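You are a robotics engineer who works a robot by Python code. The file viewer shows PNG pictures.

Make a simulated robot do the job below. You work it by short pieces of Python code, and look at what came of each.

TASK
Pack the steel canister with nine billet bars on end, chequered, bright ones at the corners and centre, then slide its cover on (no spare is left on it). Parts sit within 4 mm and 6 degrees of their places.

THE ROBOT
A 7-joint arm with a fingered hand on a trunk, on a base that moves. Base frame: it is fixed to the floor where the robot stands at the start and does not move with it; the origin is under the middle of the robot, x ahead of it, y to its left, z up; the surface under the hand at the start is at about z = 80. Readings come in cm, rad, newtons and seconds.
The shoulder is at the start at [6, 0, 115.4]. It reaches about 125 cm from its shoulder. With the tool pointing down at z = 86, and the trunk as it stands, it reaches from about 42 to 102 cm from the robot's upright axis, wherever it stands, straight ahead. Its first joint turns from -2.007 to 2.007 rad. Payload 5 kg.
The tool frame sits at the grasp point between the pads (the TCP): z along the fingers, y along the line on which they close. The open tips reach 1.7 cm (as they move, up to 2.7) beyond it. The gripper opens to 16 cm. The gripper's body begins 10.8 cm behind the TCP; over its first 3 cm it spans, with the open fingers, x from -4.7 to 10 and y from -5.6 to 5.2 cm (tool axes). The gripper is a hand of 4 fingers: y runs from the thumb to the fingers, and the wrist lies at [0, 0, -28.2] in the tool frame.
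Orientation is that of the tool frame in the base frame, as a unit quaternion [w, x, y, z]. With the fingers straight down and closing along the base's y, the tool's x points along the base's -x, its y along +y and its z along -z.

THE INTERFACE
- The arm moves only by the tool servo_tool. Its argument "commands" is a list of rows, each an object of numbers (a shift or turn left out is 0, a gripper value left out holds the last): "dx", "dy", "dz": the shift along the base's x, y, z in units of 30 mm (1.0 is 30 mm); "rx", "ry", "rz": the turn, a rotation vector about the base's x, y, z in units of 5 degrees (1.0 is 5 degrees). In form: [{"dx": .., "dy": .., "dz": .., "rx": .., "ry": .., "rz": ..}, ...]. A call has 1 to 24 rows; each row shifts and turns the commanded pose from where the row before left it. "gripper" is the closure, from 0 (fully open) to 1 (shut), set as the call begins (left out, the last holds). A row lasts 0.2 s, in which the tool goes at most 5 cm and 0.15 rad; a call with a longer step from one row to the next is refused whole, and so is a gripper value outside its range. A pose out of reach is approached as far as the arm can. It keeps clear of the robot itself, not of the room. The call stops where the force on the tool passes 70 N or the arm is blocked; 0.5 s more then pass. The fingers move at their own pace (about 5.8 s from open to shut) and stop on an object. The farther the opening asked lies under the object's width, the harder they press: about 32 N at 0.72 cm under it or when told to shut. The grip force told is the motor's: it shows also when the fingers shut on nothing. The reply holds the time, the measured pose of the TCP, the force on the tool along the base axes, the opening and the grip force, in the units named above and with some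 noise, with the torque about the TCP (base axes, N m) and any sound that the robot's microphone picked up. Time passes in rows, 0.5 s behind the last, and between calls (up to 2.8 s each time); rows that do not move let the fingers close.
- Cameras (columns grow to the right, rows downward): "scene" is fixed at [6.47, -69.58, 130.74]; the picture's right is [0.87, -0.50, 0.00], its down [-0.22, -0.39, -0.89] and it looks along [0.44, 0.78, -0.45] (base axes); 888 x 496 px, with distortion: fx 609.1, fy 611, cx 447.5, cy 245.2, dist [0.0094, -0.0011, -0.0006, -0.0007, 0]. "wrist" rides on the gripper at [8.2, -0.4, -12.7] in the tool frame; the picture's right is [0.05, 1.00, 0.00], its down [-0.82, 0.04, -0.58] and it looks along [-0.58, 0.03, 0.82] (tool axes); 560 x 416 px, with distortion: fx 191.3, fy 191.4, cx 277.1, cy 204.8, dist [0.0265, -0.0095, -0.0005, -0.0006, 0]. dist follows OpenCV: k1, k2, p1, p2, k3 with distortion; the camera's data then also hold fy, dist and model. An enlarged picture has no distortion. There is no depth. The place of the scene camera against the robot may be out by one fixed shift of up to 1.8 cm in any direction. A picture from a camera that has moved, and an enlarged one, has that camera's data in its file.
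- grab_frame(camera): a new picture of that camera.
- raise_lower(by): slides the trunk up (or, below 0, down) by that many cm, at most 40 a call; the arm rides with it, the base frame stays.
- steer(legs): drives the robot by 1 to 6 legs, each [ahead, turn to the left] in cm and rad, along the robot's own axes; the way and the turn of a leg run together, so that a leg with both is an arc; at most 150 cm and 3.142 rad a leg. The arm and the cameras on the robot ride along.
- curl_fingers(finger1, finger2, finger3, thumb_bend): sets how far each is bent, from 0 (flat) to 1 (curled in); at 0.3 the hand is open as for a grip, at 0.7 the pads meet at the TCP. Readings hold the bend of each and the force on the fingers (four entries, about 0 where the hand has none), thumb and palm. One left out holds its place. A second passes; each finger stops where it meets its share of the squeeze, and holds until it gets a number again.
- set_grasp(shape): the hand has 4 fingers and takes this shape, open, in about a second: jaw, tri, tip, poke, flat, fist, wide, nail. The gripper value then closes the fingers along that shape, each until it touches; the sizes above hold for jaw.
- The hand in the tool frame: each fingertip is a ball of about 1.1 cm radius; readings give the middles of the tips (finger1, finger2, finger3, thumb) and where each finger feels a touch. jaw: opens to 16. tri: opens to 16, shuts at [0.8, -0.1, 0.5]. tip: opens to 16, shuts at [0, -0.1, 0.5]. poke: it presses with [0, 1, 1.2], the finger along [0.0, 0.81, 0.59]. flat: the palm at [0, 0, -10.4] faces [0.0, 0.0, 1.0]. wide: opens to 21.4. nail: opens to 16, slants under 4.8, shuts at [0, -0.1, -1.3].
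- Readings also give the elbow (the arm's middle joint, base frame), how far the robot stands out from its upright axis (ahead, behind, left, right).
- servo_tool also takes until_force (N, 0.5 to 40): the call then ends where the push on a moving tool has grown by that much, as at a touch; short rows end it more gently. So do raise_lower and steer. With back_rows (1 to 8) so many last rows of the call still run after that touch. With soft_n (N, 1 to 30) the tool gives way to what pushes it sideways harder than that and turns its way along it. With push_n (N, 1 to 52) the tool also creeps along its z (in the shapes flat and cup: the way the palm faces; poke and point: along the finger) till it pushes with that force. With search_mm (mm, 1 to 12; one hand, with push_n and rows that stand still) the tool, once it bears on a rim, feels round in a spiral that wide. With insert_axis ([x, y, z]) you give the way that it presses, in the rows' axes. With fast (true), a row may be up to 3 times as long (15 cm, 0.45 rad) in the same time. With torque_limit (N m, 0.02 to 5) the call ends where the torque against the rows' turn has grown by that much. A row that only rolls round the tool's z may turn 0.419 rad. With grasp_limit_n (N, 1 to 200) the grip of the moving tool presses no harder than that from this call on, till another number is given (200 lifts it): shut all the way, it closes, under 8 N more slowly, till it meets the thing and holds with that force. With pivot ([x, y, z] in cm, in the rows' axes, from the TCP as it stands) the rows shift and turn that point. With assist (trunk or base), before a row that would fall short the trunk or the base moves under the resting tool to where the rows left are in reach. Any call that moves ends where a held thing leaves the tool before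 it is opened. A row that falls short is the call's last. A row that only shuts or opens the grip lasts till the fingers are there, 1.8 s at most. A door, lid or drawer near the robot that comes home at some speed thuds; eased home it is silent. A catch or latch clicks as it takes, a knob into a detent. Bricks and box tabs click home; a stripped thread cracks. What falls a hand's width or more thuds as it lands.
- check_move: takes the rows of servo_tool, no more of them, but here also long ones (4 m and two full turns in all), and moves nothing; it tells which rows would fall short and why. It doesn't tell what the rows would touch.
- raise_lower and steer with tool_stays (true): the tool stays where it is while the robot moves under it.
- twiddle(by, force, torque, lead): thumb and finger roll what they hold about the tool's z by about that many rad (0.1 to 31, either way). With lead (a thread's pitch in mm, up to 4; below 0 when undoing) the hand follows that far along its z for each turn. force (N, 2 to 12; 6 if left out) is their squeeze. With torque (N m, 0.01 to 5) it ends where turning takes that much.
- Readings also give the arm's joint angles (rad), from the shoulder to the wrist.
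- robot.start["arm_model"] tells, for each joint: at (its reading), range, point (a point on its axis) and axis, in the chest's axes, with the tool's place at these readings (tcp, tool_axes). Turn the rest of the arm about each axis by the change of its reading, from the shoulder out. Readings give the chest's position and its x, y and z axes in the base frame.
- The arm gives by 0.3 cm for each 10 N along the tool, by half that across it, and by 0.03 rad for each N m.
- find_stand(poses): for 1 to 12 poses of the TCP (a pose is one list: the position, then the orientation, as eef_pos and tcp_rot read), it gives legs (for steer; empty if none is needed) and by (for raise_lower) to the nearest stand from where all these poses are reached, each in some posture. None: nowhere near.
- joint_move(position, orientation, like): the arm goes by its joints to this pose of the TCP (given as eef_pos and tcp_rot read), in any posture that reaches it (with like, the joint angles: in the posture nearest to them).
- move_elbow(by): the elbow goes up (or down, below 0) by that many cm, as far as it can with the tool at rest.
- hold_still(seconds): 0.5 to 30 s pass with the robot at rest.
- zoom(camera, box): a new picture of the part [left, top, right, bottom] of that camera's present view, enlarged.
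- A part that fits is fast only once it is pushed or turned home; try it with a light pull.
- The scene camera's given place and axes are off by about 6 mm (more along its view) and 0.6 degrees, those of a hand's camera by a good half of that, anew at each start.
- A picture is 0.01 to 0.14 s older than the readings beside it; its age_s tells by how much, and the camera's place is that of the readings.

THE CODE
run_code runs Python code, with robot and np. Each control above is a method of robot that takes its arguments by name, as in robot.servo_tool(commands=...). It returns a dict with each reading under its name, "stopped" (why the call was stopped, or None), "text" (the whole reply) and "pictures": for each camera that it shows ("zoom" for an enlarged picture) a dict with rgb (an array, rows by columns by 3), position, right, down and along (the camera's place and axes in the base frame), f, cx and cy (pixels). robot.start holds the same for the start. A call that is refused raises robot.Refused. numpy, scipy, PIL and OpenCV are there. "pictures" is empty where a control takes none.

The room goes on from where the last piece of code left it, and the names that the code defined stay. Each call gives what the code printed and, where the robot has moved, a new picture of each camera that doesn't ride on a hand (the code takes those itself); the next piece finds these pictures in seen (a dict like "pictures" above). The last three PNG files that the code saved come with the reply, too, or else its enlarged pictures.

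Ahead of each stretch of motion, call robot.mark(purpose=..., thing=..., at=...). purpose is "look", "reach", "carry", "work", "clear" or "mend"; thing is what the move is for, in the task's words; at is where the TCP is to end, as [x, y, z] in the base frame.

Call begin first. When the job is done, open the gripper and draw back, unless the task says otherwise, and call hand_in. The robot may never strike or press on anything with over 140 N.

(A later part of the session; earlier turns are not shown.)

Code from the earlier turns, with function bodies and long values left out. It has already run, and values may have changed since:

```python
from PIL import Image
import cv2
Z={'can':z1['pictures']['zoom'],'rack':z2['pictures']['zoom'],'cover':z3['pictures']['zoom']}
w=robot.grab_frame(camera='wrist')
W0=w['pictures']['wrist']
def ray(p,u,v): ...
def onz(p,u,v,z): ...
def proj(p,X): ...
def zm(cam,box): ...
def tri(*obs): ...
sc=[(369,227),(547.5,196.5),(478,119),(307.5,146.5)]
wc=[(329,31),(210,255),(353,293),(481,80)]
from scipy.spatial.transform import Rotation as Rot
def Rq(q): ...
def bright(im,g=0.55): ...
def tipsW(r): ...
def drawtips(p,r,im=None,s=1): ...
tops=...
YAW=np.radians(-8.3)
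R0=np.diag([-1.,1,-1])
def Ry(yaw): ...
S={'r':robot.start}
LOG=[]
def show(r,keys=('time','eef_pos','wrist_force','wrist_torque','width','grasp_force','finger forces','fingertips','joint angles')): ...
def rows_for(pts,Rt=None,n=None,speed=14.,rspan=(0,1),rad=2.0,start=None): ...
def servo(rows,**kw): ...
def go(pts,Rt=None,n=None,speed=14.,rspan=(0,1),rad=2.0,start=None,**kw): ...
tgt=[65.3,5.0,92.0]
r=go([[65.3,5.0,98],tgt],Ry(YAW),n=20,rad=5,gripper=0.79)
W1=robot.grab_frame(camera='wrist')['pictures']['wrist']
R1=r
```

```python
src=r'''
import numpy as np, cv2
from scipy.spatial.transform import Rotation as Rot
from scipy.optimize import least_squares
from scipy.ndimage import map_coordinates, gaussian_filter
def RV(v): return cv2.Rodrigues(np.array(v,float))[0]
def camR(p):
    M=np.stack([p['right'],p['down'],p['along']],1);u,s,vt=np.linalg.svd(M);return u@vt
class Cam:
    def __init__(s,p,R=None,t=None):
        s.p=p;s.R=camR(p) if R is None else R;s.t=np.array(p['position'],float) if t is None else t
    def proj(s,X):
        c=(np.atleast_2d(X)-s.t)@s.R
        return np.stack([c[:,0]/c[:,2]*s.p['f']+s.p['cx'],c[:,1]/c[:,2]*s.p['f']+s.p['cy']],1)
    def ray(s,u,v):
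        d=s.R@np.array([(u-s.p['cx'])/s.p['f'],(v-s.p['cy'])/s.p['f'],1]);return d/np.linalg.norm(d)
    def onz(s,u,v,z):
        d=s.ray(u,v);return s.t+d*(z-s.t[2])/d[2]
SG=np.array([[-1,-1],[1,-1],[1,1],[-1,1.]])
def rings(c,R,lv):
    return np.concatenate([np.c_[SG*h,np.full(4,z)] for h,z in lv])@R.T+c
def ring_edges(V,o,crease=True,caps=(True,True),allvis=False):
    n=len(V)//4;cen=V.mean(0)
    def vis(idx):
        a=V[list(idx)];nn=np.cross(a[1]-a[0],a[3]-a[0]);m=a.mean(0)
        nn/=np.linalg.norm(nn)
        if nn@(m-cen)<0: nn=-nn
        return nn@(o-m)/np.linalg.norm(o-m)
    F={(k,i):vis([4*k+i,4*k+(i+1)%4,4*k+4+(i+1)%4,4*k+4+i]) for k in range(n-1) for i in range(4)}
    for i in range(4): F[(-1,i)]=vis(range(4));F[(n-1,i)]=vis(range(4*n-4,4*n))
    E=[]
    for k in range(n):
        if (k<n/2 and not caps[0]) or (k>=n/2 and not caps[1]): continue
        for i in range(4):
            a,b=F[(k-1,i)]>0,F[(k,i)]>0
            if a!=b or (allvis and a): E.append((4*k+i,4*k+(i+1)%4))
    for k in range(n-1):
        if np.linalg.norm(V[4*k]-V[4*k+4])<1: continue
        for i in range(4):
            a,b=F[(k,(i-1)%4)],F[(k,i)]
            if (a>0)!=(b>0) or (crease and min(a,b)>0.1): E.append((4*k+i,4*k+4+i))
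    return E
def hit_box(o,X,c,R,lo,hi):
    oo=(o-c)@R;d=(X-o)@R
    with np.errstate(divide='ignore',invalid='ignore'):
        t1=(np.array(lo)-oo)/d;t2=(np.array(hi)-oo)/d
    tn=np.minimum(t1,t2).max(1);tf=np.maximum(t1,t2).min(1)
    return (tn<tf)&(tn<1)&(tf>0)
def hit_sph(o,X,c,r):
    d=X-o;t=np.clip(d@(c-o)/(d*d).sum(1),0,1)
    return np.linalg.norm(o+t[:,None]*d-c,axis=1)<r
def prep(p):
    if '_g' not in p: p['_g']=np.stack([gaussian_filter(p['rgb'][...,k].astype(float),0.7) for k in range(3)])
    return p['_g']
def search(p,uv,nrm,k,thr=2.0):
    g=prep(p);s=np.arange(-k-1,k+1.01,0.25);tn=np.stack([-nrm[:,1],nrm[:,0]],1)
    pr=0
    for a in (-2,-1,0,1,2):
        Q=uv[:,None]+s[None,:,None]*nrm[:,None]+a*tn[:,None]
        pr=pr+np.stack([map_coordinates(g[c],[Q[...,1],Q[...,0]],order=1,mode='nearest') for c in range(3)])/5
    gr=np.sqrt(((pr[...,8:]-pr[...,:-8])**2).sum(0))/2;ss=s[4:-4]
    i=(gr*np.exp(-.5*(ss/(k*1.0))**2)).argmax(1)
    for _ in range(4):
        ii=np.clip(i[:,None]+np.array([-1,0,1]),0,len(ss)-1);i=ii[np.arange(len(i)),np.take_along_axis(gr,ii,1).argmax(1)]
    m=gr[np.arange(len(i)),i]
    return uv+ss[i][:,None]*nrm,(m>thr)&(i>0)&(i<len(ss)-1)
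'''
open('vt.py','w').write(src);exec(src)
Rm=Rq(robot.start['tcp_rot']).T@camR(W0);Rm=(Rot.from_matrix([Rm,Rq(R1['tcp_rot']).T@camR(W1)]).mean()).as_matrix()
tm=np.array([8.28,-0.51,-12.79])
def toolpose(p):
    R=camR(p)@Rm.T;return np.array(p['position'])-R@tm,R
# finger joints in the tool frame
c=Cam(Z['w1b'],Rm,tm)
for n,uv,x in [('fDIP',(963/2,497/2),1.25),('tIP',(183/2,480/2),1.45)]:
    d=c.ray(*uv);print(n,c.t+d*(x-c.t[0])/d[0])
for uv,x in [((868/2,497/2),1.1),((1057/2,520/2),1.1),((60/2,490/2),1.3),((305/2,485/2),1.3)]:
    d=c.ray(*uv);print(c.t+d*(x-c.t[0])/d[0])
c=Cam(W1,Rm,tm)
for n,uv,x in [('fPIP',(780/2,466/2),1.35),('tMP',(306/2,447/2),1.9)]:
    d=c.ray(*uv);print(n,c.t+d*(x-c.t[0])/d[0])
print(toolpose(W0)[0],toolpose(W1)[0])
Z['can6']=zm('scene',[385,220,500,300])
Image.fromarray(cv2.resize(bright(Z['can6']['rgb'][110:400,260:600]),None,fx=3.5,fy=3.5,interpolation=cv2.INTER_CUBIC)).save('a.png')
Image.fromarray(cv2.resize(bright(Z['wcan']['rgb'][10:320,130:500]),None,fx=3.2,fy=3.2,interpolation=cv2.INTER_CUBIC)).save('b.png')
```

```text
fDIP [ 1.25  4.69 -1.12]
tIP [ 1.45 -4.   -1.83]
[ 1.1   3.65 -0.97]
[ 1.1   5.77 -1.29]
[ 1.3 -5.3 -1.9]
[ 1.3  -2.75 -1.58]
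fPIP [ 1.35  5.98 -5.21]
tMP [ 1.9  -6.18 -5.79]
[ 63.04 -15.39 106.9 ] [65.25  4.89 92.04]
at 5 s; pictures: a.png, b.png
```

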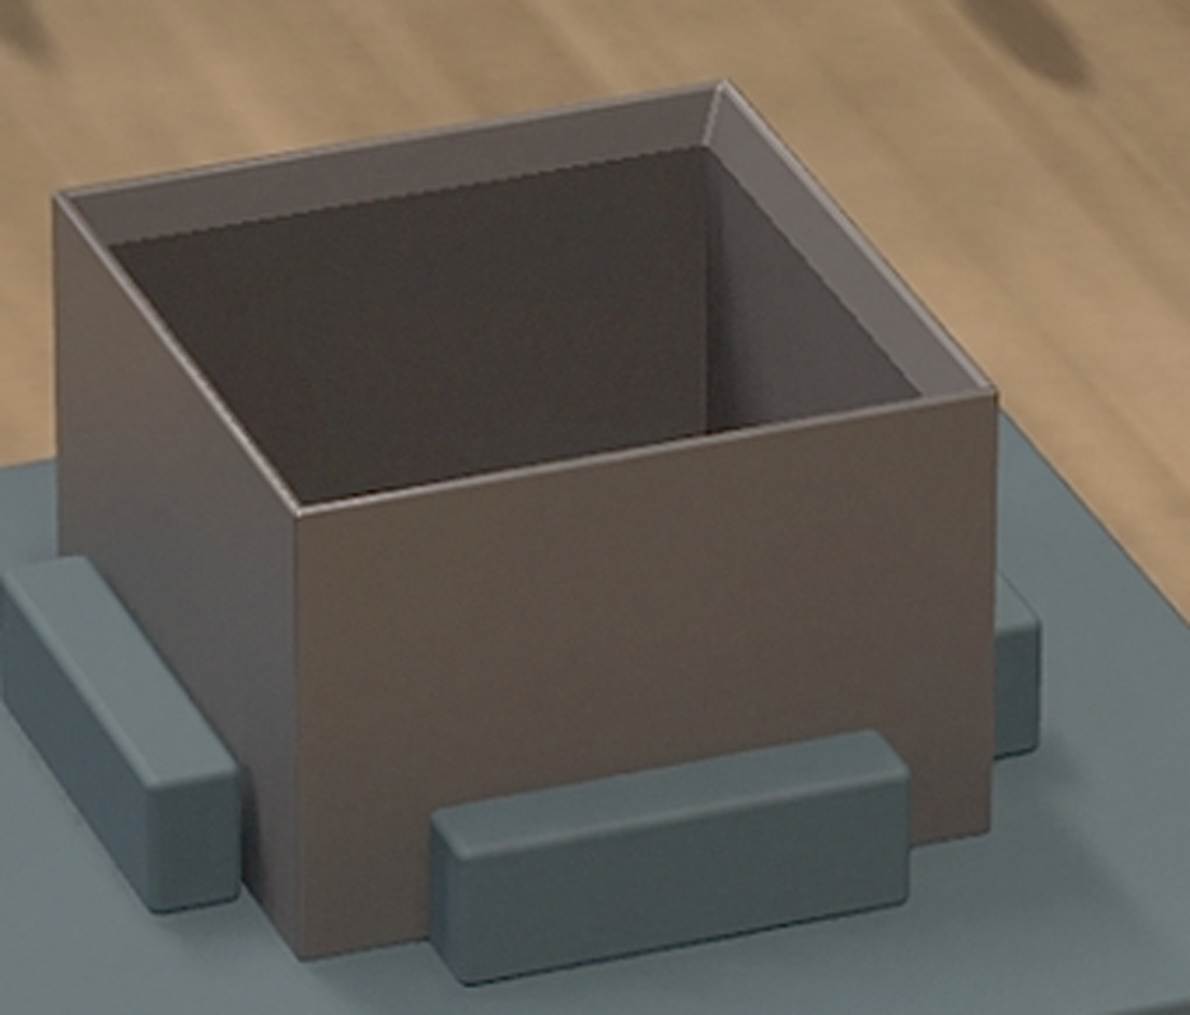

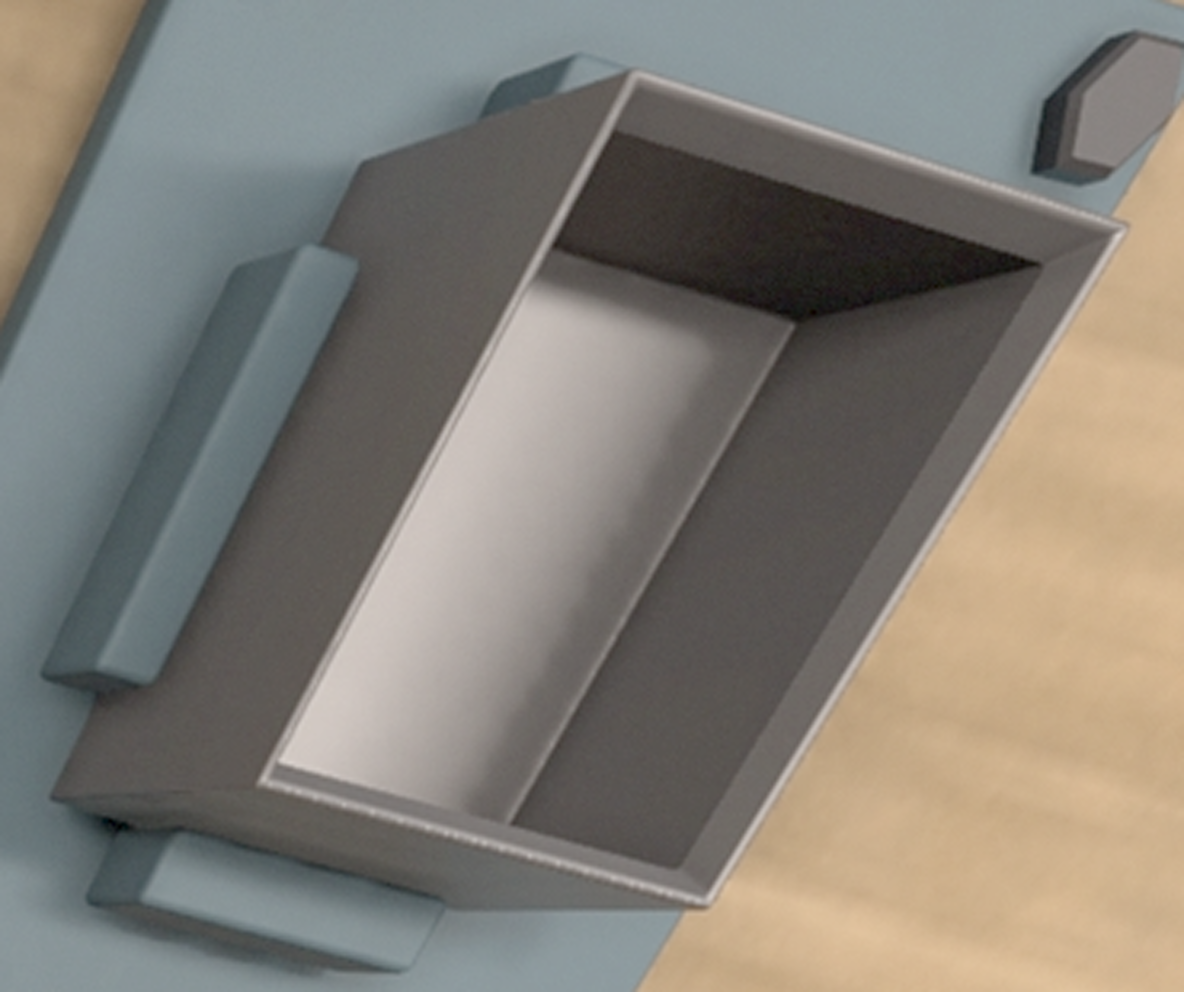

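```python
src2=r'''
PAR={};PRI={}
def addp(n,v,s): PAR[n]=np.atleast_1d(np.array(v,float)).copy();PRI[n]=(PAR[n].copy(),np.ones(len(PAR[n]))*np.array(s))
def Rz(a): return RV([0,0,a])
def cam_of(v,P=None):
    P=P or PAR;p=v['p']
    if '_R' not in p: p['_R']=camR(p)
    R=p['_R'];t=np.array(p['position'],float)
    if v['cam']=='scene': return Cam(p,RV(P['sc'][3:])@R,t+P['sc'][:3])
    Rt=R@Rm.T
    t=t+Rt@P['wc'][:3];R=Rt@RV(P['wc'][3:])@Rm
    k='st_'+v['stop']
    if k in P: t=t+P[k][:3];R=RV(P[k][3:])@R
    return Cam(p,R,t)
def geom(n,P=None):
    P=P or PAR
    if n=='can':
        x,y,a,h,zt,zb=P['can'];hi,zc,zf=P['cani'];R=Rz(a);c=np.array([x,y,0])
        return rings(c,R,[(h,zb),(h,zt),(hi,zc),(hi,zf)]),(c,R,[-h,-h,zb],[h,h,zt])
    if n=='plate':
        x,y,a,h,zt,zb=P['plate'];R=Rz(a);c=np.array([x,y,0])
        return rings(c,R,[(h,zb),(h,zt)]),(c,R,[-h,-h,zb],[h,h,zt])
    if n.startswith('cov'):
        q=P[n];h,L=P['cvd'];R=RV([q[4],q[5],0])@Rz(q[3]);c=q[:3]
        return rings(c,R,[(h,-L),(h,0)]),(c,R,[-h,-h,-L],[h,h,0])
    q=P[n];h,ch,L=P['bar'];R=RV([q[4],q[5],0])@Rz(q[3]);c=q[:3].copy()
    if n[0] in 'AB': c[2]+=P['ztop'][0]
    if n[0]=='C': c[2]+=P['zin'][0]
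    return rings(c,R,[(h-ch,-L),(h,-L+ch),(h,-ch),(h-ch,0)]),(c,R,[-h,-h,-L],[h,h,0])
def hand_sph(v):
    t,R=v['tool'];T=np.array(v['tips']);out=[]
    def chain(pts):
        for (a,ra),(b,rb) in zip(pts,pts[1:]):
            for s in np.linspace(0,1,6): out.append((t+R@(np.array(a)*(1-s)+np.array(b)*s),ra*(1-s)+rb*s))
    for i in range(3):
        f=T[i]
        if f[1]<7: chain([(f,1.25),(f+[0,1.95,-1.85],1.65),([f[0],f[1]*.6+4.3,-5.2],1.9),([f[0],4.5,-11],2)])
        else: chain([(f,1.4),([f[0],5,-11],2.2)])
    f=T[3];chain([(f,1.55),(f+[0,-1.05,-2.2],1.9),([0,f[1]*.6-4.4,-5.8],2.3),([0,-3.5,-11],2.3)])
    return out
def samples(v,n,step=7):
    c=cam_of(v);V,_=geom(n);o=c.t;inner=[]
    if n=='can':
        E=ring_edges(V[:8],o);cc,R,lo,hi=_;ol=(o-cc)@R
        for i,nn in enumerate([(0,-1),(1,0),(0,1),(-1,0)]):
            if ol[:2]@nn<hi[0]-3: inner+=[(8+i,8+(i+1)%4),(12+i,12+(i+1)%4)]
        E=E+inner
    elif n=='plate': E=ring_edges(V,o,crease=False)
    else: E=ring_edges(V,o)
    out=[];sph=hand_sph(v);H,Wd=v['p']['rgb'].shape[:2]
    for a,b in E:
        if min((V[[a,b]]-o)@c.R[:,2])<2: continue
        uv=c.proj(V[[a,b]]);L=np.linalg.norm(uv[1]-uv[0])
        if L<12: continue
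        s=np.linspace(5/L,1-5/L,max(2,min(40,int(L/step))));X=V[a]+s[:,None]*(V[b]-V[a]);q=c.proj(X)
        ok=(q[:,0]>6)&(q[:,0]<Wd-6)&(q[:,1]>6)&(q[:,1]<H-6)
        if n[0] in 'AB' or (n[0]=='H' and V[0,0]>60): ok&=X[:,2]>PAR['ztop'][0]-5.2
        for m in v['objs']:
            if m=='plate': continue
            cc,R,lo,hi=geom(m)[1]
            if m=='can':
                Xl=(X-cc)@R;ins=(np.abs(Xl[:,:2]).max(1)<hi[0]-.1)&(Xl[:,2]<hi[2]+.06)
                ol=(o-cc)@R;Y=ol+(Xl-ol)*((hi[2]-ol[2])/(Xl[:,2]-ol[2]))[:,None]
                hid=np.where(ins,np.abs(Y[:,:2]).max(1)>hi[0]-.2,hit_box(o,X,cc,R,np.array(lo)-.05,np.array(hi)+.05) if n!='can' else False)
                ok&=~hid
                for k in range(4): ok&=~hit_box(o,X,cc,R@Rz(k*np.pi/2),[hi[0]+.01,-2,lo[2]-.2],[hi[0]+1.05,2,lo[2]+1.5])
            elif m!=n:
                e=0.02 if (m[0] in 'CH' and n[0] in 'CH') else .1
                ok&=~hit_box(o,X,cc,R,np.array(lo)-e,np.array(hi)+e)
        for cc,rr in sph: ok&=~hit_sph(o,X,cc,rr)
        if ok.any():
            d=(uv[1]-uv[0])/L;out.append((a,b,q[ok],np.tile([-d[1],d[0]],(ok.sum(),1))))
    return out
def measure(v,k,only=None):
    M={}
    for n in v['objs']:
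        if only is not None and n not in only: continue
        A=[];B=[];Q=[]
        for a,b,q,nr in samples(v,n):
            f,ok=search(v['p'],q,nr,k,v.get('thr',2.0));A+=[a]*int(ok.sum());B+=[b]*int(ok.sum());Q+=list(f[ok])
        if A: M[n]=(np.array(A),np.array(B),np.array(Q))
    v['M']=M
def resid(v,P):
    c=cam_of(v,P);out=[np.zeros(0)]
    for n,(A,B,Q) in v['M'].items():
        uv=c.proj(geom(n,P)[0]);d=uv[B]-uv[A];d/=np.linalg.norm(d,axis=1)[:,None];e=Q-uv[A]
        out.append((e[:,1]*d[:,0]-e[:,0]*d[:,1]))
    return np.concatenate(out)
EXTRA=[]
def fit(views,free,ks=(8,4,2.5),only=None,extra=True,verbose=True):
    sz=[len(PAR[n]) for n in free];ix=np.r_[0,np.cumsum(sz)]
    def unp(x):
        P=dict(PAR)
        for i,n in enumerate(free): P[n]=x[ix[i]:ix[i+1]]
        return P
    for k in ks:
        for v in views: measure(v,k,only)
        sc=max(0.6,k/4)
        def f(x):
            P=unp(x);r=np.concatenate([resid(v,P) for v in views])
            r=np.sign(r)*sc*np.sqrt(np.log1p((r/sc)**2))/1.2
            return np.concatenate([r]+[(P[n]-PRI[n][0])/PRI[n][1] for n in free]+([np.atleast_1d(e(P)) for e in EXTRA] if extra else []))
        s=least_squares(f,np.concatenate([PAR[n] for n in free]),x_scale='jac',max_nfev=15)
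        P=unp(s.x)
        for n in free: PAR[n]=P[n].copy()
    sd=np.sqrt(np.diag(np.linalg.pinv(s.jac.T@s.jac)))
    if verbose: print('views',[(len(r),round(float(np.median(np.abs(r))),2)) for r in [resid(v,PAR) for v in views] if len(r)])
    return {n:sd[ix[i]:ix[i+1]] for i,n in enumerate(free)}
def draw(v,s=1.,g=0.6):
    im=cv2.resize(bright(v['p']['rgb'],g),None,fx=s,fy=s,interpolation=cv2.INTER_CUBIC)
    for n in v['objs']:
        for a,b,q,nr in samples(v,n):
            for u in (q+.5)*s-.5: cv2.circle(im,(int(round(u[0]*8)),int(round(u[1]*8))),6,(255,0,0) if n[0]=='H' else (0,255,0),-1,cv2.LINE_AA,3)
    return im
'''
exec(src2)
addp('sc',np.zeros(6),[1,1,1,.01,.01,.01]);addp('wc',np.zeros(6),[.25,.25,.25,.005,.005,.005])
addp('can',[50.03,10.18,YAW,2.8,83.85,79.95],1);addp('cani',[2.55,83.4,80.2],.5);addp('plate',[50.02,10.15,YAW,5.55,79.95,79.5],1)
addp('bar',[0.8,0.12,7.2],[.2,.1,.5]);addp('ztop',87.0,1);addp('zin',87.4,1)
for k,v in tops.items():
    X=onz(Z['rack'],*v,87.0);addp(k,[X[0],X[1],0,YAW,0,0],[1,1,.02,.05,.002,.002])
RACK=list(tops)
def mkview(p,cam,stop,r,tool,objs): return dict(p=p,cam=cam,stop=stop,tips=r['fingertips'],tool=tool,objs=list(objs))
for s in '01': addp('st_'+s,np.zeros(6),[.03]*3+[.0007]*3)
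allo=RACK+['can','plate']
VW={}
for k in ['can','rack','r1','r2']: VW[k]=mkview(Z[k],'scene','0',robot.start,toolpose(W0),allo)
for k in ['wcan','wrack','wrack2']: VW[k]=mkview(Z[k],'wrist','0',robot.start,toolpose(W0),allo)
for k in ['w1a','w1b','w1c','w1p']: VW[k]=mkview(Z[k],'wrist','1',R1,toolpose(W1),allo)
VW['can6']=mkview(Z['can6'],'scene','1',R1,toolpose(W1),allo)
VW['h1']=mkview(Z['h1'],'scene','1',R1,toolpose(W1),allo)
# coarse init from hand-picked top centres
pts=[('rack',k,v) for k,v in tops.items()]+[('wrack','A0',(195,143)),('wrack','A1',(353,176)),('wrack2','A4',(462,210)),('wrack','B0',(135,320)),('wrack','B1',(275,346)),('wrack','B2',(412,369)),
 ('w1a','A0',(85,226)),('w1a','A1',(368,240)),('w1c','A3',(742-560,267)),('w1c','A4',(1011-560,279)),('w1b','A2',(523/2,360/2)),('w1b','B2',(508/2,697/2)),('w1b','B3',(819/2,710/2))]
def tipobs(v,uv,i,P):
    t,R=v['tool'];T=np.array(v['tips'][i]);T[0]=0 if i in(1,3) else T[0]
    return cam_of(v,P).proj(t+R@T)[0]-uv
EXTRA[:]=[lambda P: tipobs(VW['h1'],(531/1.5,430/1.5),1,P)/np.array([1.5,3]),lambda P: tipobs(VW['w1b'],(757/2,495/2),1,P)/2.5,lambda P: tipobs(VW['hand'],(198,279),0,P)/2.]
VW['hand']=mkview(Z['hand'],'scene','0',robot.start,toolpose(W0),[])
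free=['sc','wc','ztop','can']+RACK
def f(x):
    P=dict(PAR);i=0
    for n in free: P[n]=x[i:i+len(PAR[n])];i+=len(PAR[n])
    f.P=P
    o=[(cam_of(VW[v],P).proj(geom(k,P)[1][0])[0]-uv)/1.5 for v,k,uv in pts]
    V=geom('can',P)[0][4:8]
    o+=[(cam_of(VW['can'],P).proj(V)-sc).ravel(),(cam_of(VW['wcan'],P).proj(V)-wc).ravel()]
    return np.concatenate(o+[e(P) for e in EXTRA]+[(P[n]-PRI[n][0])/PRI[n][1] for n in free])
s=least_squares(f,np.concatenate([PAR[n] for n in free]));f(s.x);PAR.update({k:v.copy() for k,v in f.P.items()})
d=PAR['can']-PRI['can'][0];PAR['plate'][:2]+=d[:2];PAR['plate'][4:]+=d[4];PAR['can'][5]+=d[4];PAR['cani'][1:]+=d[4]
np.set_printoptions(precision=3,suppress=True,linewidth=170)
print(s.cost,PAR['sc'],PAR['wc'],PAR['can'],PAR['ztop'])
import time;t0=time.time()
free=['sc','wc','st_0','st_1','ztop','can','cani','plate','bar']+RACK
sd=fit(list(VW.values()),free,ks=(5,3,2))
print(time.time()-t0)
for n in free: print(n,PAR[n],sd[n])
Image.fromarray(np.vstack([np.hstack([draw(VW['w1a']),draw(VW['wcan'])]),np.hstack([draw(VW['w1p']),draw(VW['w1b'])])])).save('a.png')
Image.fromarray(np.vstack([draw(VW['can6']),draw(VW['h1'])])).save('b.png')
```

```text
16.15845678784642 [ 0.672  0.886 -0.293 -0.005 -0.007 -0.   ] [-0.112  0.046  0.074  0.004  0.001  0.004] [50.334  9.649 -0.147  2.756 84.2   80.3  ] [87.476]
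views [(268, 0.24), (527, 0.24), (674, 0.24), (516, 0.24), (269, 0.23), (174, 0.24), (98, 0.22), (130, 0.23), (159, 0.29), (114, 0.23), (80, 0.3), (288, 0.25), (272, 0.24)]
53.98794341087341
sc [ 0.858  1.278 -0.315 -0.007 -0.006 -0.001] [0.196 0.188 0.114 0.001 0.001 0.002]
wc [-0.254 -0.029  0.125 -0.     0.004  0.004] [0.069 0.075 0.075 0.001 0.001 0.002]
st_0 [ 0.014 -0.021  0.007 -0.001 -0.    -0.   ] [0.028 0.028 0.027 0.001 0.001 0.001]
st_1 [-0.007  0.022 -0.009  0.001  0.     0.   ] [0.028 0.028 0.027 0.001 0.001 0.001]
ztop [87.446] [0.072]
can [50.393  9.692 -0.149  2.766 84.124 80.421] [0.068 0.072 0.002 0.006 0.072 0.075]
cani [ 2.512 83.808 80.822] [0.009 0.072 0.076]
plate [50.448  9.721 -0.148  5.508 80.331 79.82 ] [0.068 0.072 0.002 0.011 0.075 0.074]
bar [0.787 0.105 7.2  ] [0.002 0.022 0.5  ]
A0 [63.537 -7.497  0.008 -0.145 -0.001  0.001] [0.064 0.065 0.012 0.005 0.002 0.001]
A1 [64.428 -1.542 -0.006 -0.138  0.    -0.   ] [0.061 0.062 0.011 0.005 0.002 0.002]
A2 [65.319  4.417 -0.005 -0.151 -0.    -0.   ] [0.06  0.061 0.012 0.005 0.002 0.002]
A3 [66.212 10.379 -0.009 -0.132 -0.    -0.   ] [0.063 0.061 0.013 0.004 0.002 0.002]
A4 [67.083 16.315 -0.003 -0.134 -0.    -0.   ] [0.068 0.065 0.015 0.005 0.002 0.002]
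B0 [70.474 -8.527  0.009 -0.13   0.     0.   ] [0.065 0.066 0.013 0.005 0.002 0.002]
B1 [71.374 -2.564 -0.001 -0.15  -0.    -0.   ] [0.065 0.066 0.015 0.005 0.002 0.002]
B2 [72.251  3.377  0.004 -0.139  0.     0.   ] [0.062 0.062 0.012 0.005 0.002 0.002]
B3 [73.126  9.322  0.004 -0.15  -0.    -0.   ] [0.065 0.063 0.014 0.006 0.002 0.002]
B4 [74.013 15.27  -0.001 -0.147  0.     0.   ] [0.08  0.084 0.02  0.008 0.002 0.002]
at 5 s; pictures: a.png, b.png
```

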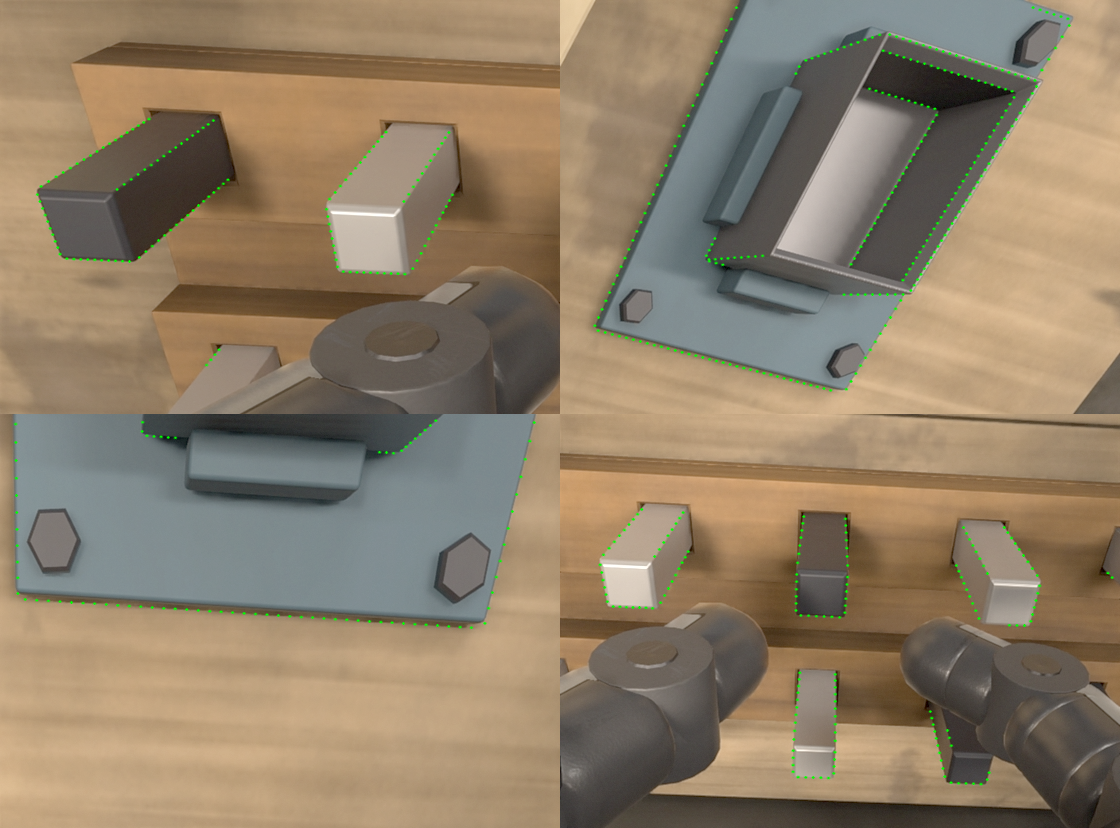

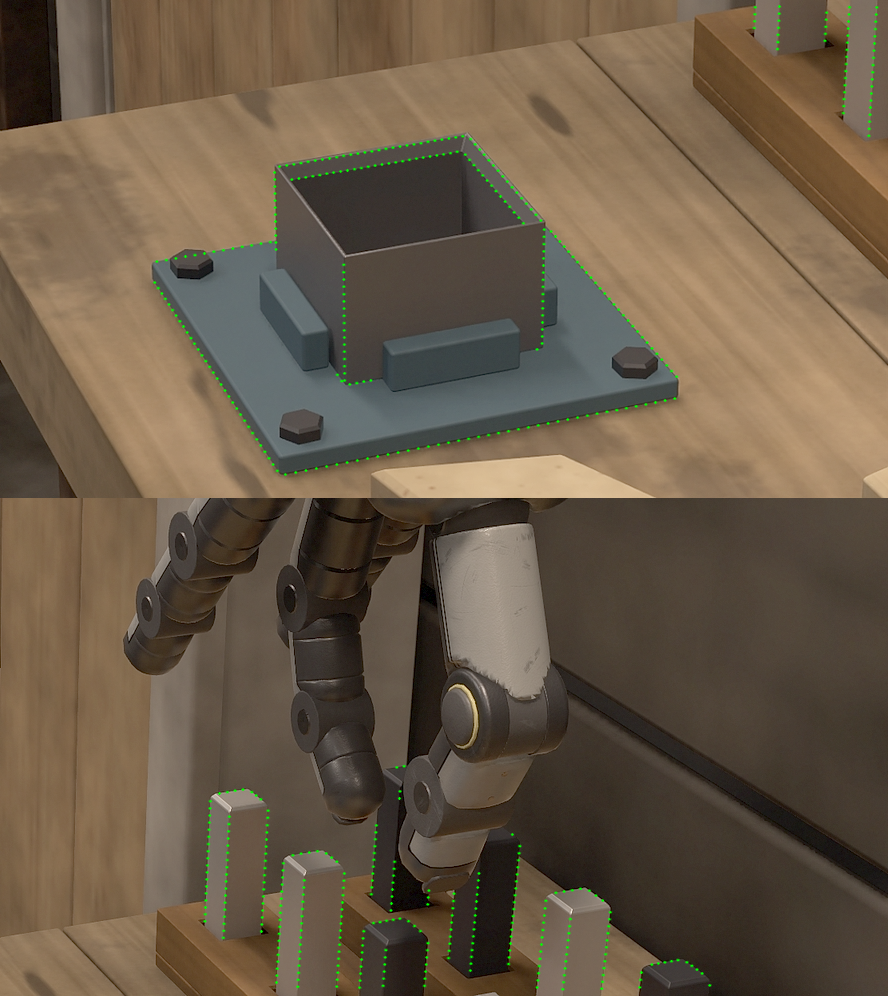

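```python
YAW=-0.148
def here():
    p=robot.grab_frame(camera='wrist')['pictures']['wrist'];S['w']=p;t,R=toolpose(p)
    print('here',t,Rot.from_matrix(R@R0.T).as_euler('ZYX',degrees=True));return t,R
def still(n): return [dict(dx=0.) for _ in range(n)]
g=[PAR['A2'][0],PAR['A2'][1]+0.03,87.3]
robot.mark(purpose='reach',thing='dark billet bar',at=list(map(float,g)))
r=go([[g[0],g[1],90],g],Ry(YAW),n=7,start=here(),gripper=0.83)
T=here()
addp('st_2',np.zeros(6),[.03]*3+[.0007]*3)
VW['w2']=mkview(zm('wrist',[205,125,345,230]),'wrist','2',r,T,allo)
VW['s2']=mkview(zm('scene',[480,185,590,268]),'scene','2',r,T,allo)
Image.fromarray(draw(VW['w2'],2)).save('a.png');Image.fromarray(draw(VW['s2'],1.4)).save('b.png')
```

```text
here [65.248  4.888 92.04 ] [-8.395  0.121 -0.324]
stopped: None | yaw,pitch,roll [-8.261  0.008  0.114] | {'time': 7.2, 'eef_pos': [65.38, 4.64, 87.23], 'wrist_force': [-0.8, 0.4, -0.9], 'wrist_torque': [0.01, 0.01, 0.03], 'width': 2.58, 'grasp_force': 0.0, 'finger forces': [0.1, 0.0, 0.0, 0.0, 0.0, 0.0], 'fingertips': [[2.95, 12.28, -1.3], [-0.06, 2.43, 0.7], [-3.05, 12.27, -1.27], [0.02, -2.61, 0.39]], 'joint angles': [0.187, 0.651, 0.325, 1.993, -0.372, 0.553, -1.03]}
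here [65.258  4.606 87.26 ] [-8.389  0.155  0.201]
at 7 s; pictures: scene, a.png, b.png
```

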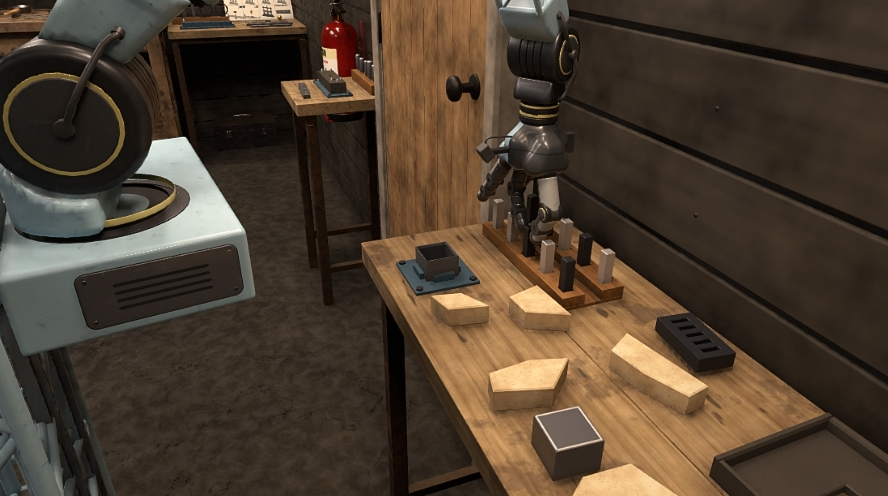

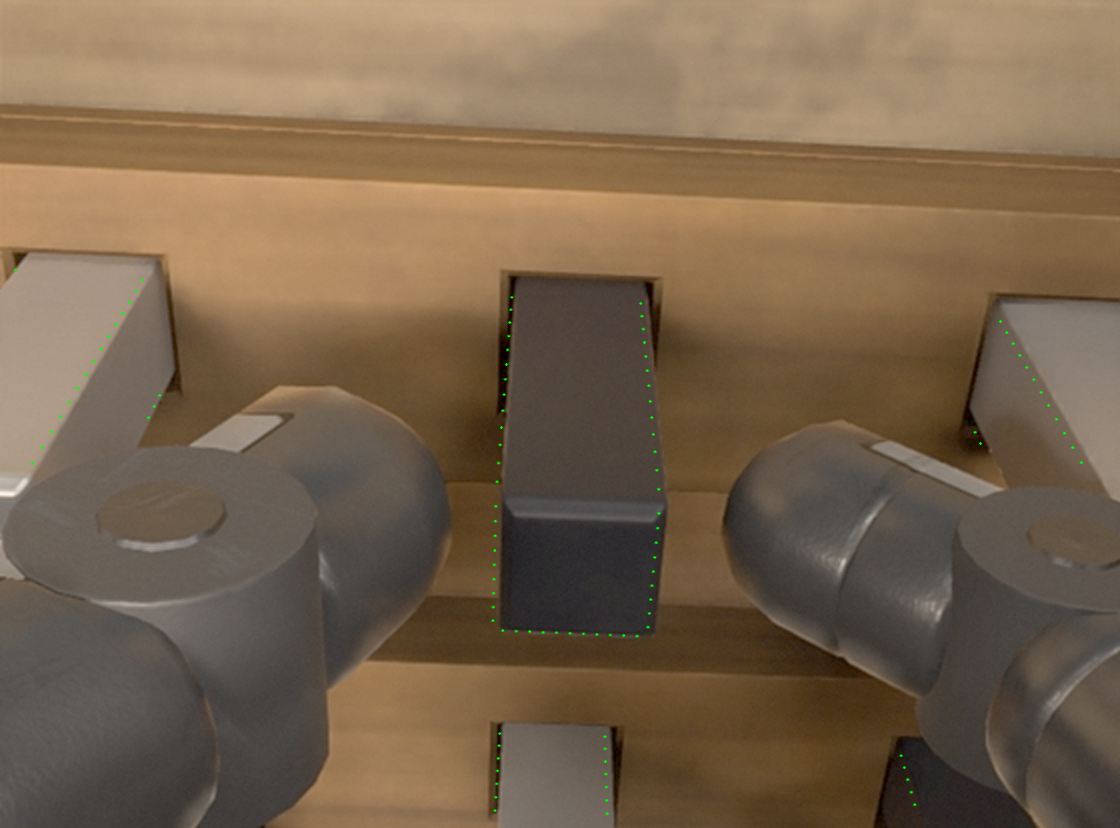

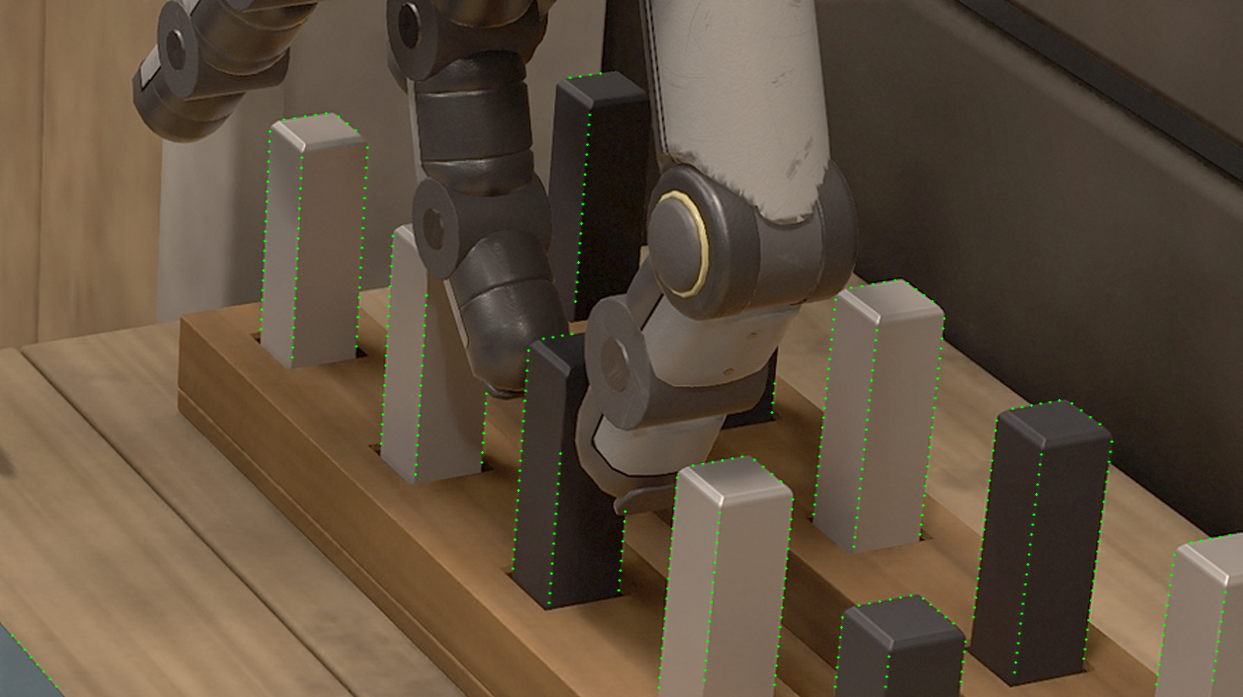

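```python
for i in range(3): here()
print(toolpose(VW['w2']['p'])[0])
r=servo(still(3),gripper=1.0,grasp_limit_n=14)
print(r['text'])
T=here()
addp('st_3',np.zeros(6),[.04]*3+[.001]*3)
VW['w3']=mkview(zm('wrist',[205,125,345,230]),'wrist','3',r,T,allo)
VW['s3']=mkview(zm('scene',[480,185,590,268]),'scene','3',r,T,allo)
Image.fromarray(draw(VW['w3'],2)).save('a.png');Image.fromarray(draw(VW['s3'],1.4)).save('b.png')
```

```text
here [65.258  4.606 87.26 ] [-8.389  0.155  0.201]
here [65.258  4.606 87.26 ] [-8.389  0.155  0.201]
here [65.258  4.606 87.26 ] [-8.389  0.155  0.201]
[65.258  4.606 87.26 ]
stopped: None | yaw,pitch,roll [-8.261  0.017  0.229] | {'time': 9.1, 'eef_pos': [65.4, 4.64, 87.28], 'wrist_force': [-0.7, 0.8, 0.1], 'wrist_torque': [-0.02, -0.01, 0.0], 'width': 0.98, 'grasp_force': 13.9, 'finger forces': [0.1, 13.5, 0.0, 0.0, 13.5, 0.0], 'fingertips': [[2.97, 10.05, 0.2], [0.08, 1.63, 0.61], [-3.01, 10.1, 0.17], [-0.02, -1.78, 0.36]], 'joint angles': [0.187, 0.651, 0.325, 1.993, -0.372, 0.553, -1.03]}
time: 9.1
eef_pos: [65.4, 4.64, 87.28]
tcp_rot: [0.0, 0.072, 0.997, 0.002]
wrist_force: [-0.7, 0.8, 0.1]
mean force: [0.03, -0.04, 0.19]
wrist_torque: [-0.02, -0.01, 0.0]
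width: 0.98
grasp_force: 13.9
shape: tip
bend: [0.22, 0.67, 0.22, 0.68]
finger forces: [0.1, 13.5, 0.0, 0.0, 13.5, 0.0]
fingertips: [[2.97, 10.05, 0.2], [0.08, 1.63, 0.61], [-3.01, 10.1, 0.17], [-0.02, -1.78, 0.36]]
touch: [-, [0.08, 0.94, 0.58], -, [0.01, -0.72, 0.51]]
joint angles: [0.187, 0.651, 0.325, 1.993, -0.372, 0.553, -1.03]
elbow: [39.19, -4.81, 152.55]
joints allow a turn about the tool's z of: [5.236, -2.618]
trunk travel left (down, up): [-50.9, 48.1]
robot x, y, heading: [0.01, -0.04, -0.003]
stands out: [72.0, 31.0, 35.0, 35.0]
chest position: [0.05, 0.03, 115.36]
chest axes: [[1.0, 0.0, -0.0002], [0.0, 1.0, -0.0001], [0.0002, 0.0001, 1.0]]
here [65.279  4.608 87.307] [-8.389  0.107  0.215]
at 9 s; pictures: scene, a.png, b.png
```

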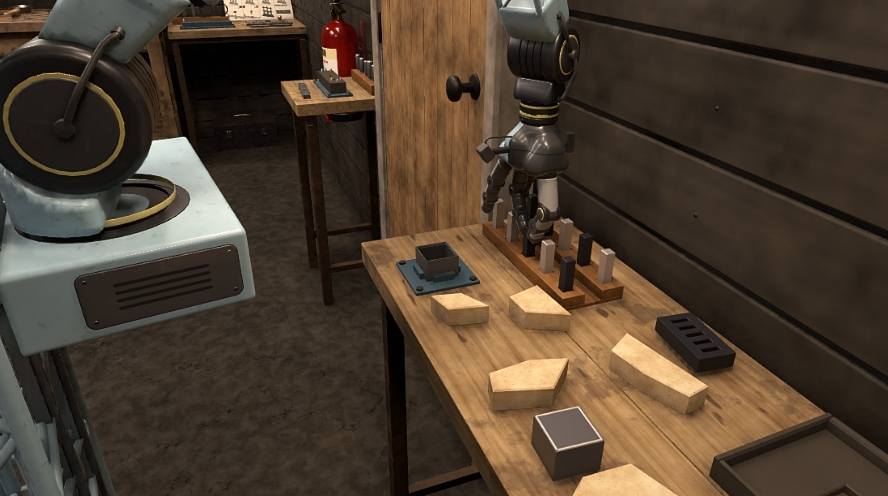

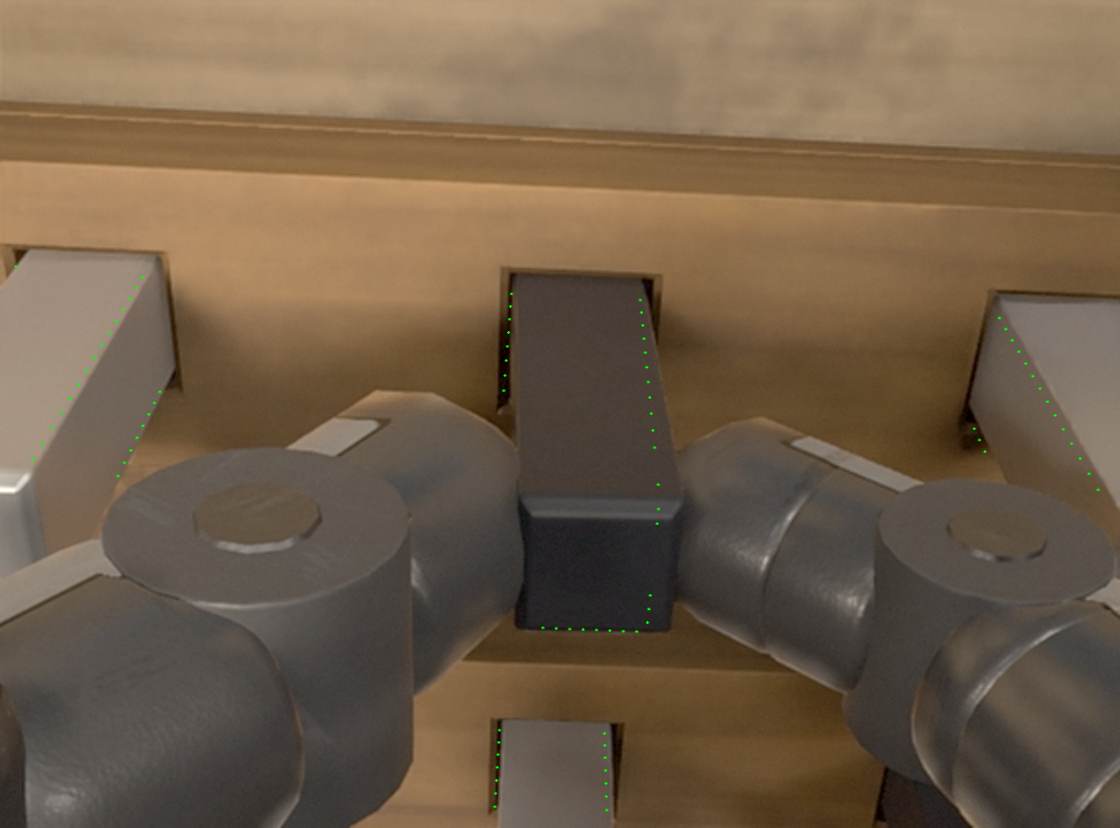

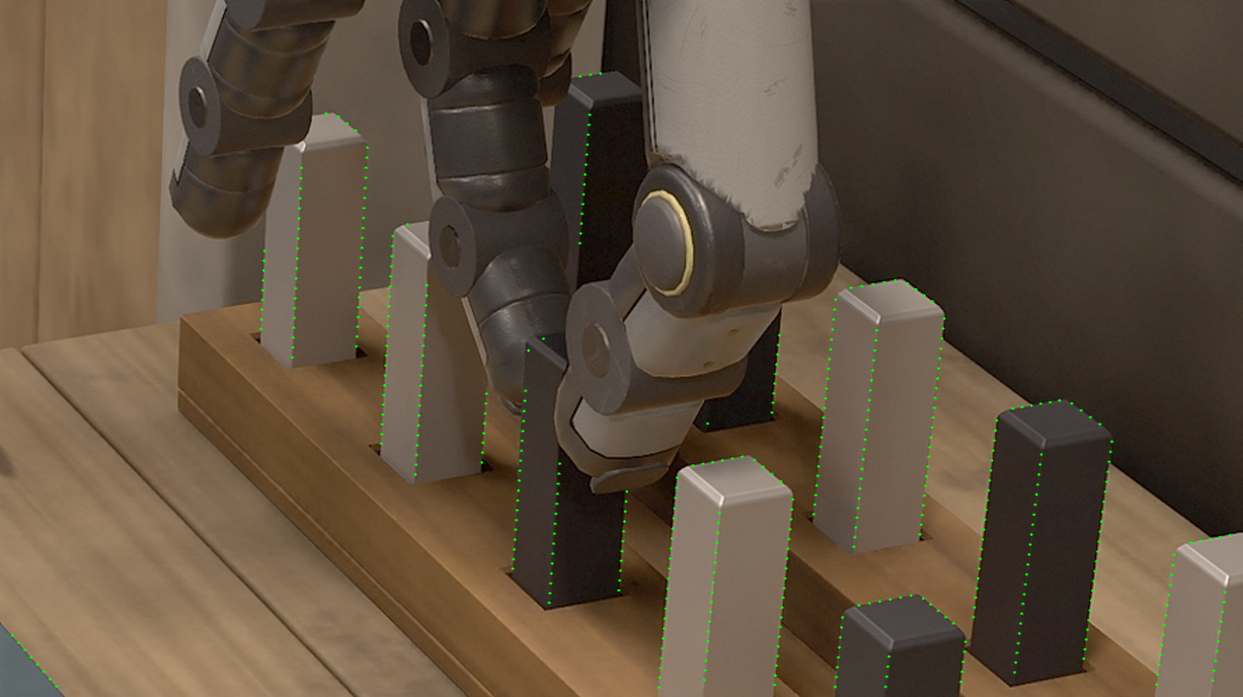

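```python
CMD={'t':np.array([65.35,4.56,87.28]),'R':Rot.from_euler('ZYX',[-8.35,0.05,0.22],degrees=True).as_matrix()@R0}
def servo(rows,**kw):
    r=robot.servo_tool(commands=rows,**kw);S['r']=r;LOG.append(r)
    if r['stopped'] is None:
        for q in rows:
            CMD['t']=CMD['t']+3*np.array([q.get(k,0) for k in('dx','dy','dz')]);CMD['R']=RV(np.radians(5)*np.array([q.get(k,0) for k in('rx','ry','rz')]))@CMD['R']
    else: CMD['t']=np.array(r['eef_pos']);CMD['R']=Rq(r['tcp_rot'])
    show(r,keys=[k for k in ('time','eef_pos','wrist_force','mean force','width','grasp_force','finger forces','touch','sound') if k in r]);print('   cmd',CMD['t'])
    ex=[k for k in r if k not in KEYS]
    if ex: print({k:r[k] for k in ex})
    return r
KEYS=set(r.keys())
def go(pts,Rt=None,n=None,speed=14.,rspan=(0,1),rad=2.0,tail=0,**kw):
    return servo(rows_for(pts,Rt,n,speed,rspan,rad,(CMD['t'],CMD['R']))+still(tail),**kw)
def cell(u,v,z=0):
    x,y,a=PAR['can'][:3];return np.array([x,y,0])+Rz(a)@np.array([u,v,z])
def tocan(X):
    x,y,a=PAR['can'][:3];return (np.array(X)-[x,y,0])@Rz(a)
def mark(purpose,thing,at): robot.mark(purpose=purpose,thing=thing,at=[round(float(a),2) for a in at])
c0=cell(1.66,0,92.1)
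mark('carry','dark billet bar',cell(1.66,0,87.8))
p=CMD['t']
r=go([[p[0],p[1],93.],[c0[0]+1,c0[1]-.3,93.],c0],Ry(YAW),n=14,rad=2.5,rspan=(0.3,1))
T=here();RACK.remove('A2');INC=[]
addp('st_4',np.zeros(6),[.06]*3+[.0015]*3)
addp('H4',[*(T[0]+[0,0.08,0.15]),YAW,-0.02,0],[1,1,1,.1,.1,.1])
ob=RACK+['can','plate','H4']
VW['w4']=mkview(zm('wrist',[200,100,350,225]),'wrist','4',r,T,ob)
VW['s4']=mkview(zm('scene',[385,185,500,295]),'scene','4',r,T,ob)
VW['w4r']=mkview(zm('wrist',[140,190,380,330]),'wrist','4',r,T,ob)
Image.fromarray(draw(VW['w4'],2)).save('a.png');Image.fromarray(draw(VW['s4'],1.6)[:,300:1100]).save('b.png')
```

```text
stopped: None | yaw,pitch,roll [-8.376 -0.098  0.237] | {'time': 12.4, 'eef_pos': [52.12, 9.41, 92.22], 'wrist_force': [0.2, 0.0, -1.4], 'width': 0.97, 'grasp_force': 13.9, 'finger forces': [0.0, 13.4, 0.1, 0.1, 13.4, 0.0], 'touch': [None, [-0.04, 0.89, 0.61], None, [0.03, -0.7, 0.47]]}
   cmd [52.034  9.445 92.1  ]
here [52.009  9.447 92.054] [-8.445  0.052  0.167]
at 12 s; pictures: scene, a.png, b.png
```

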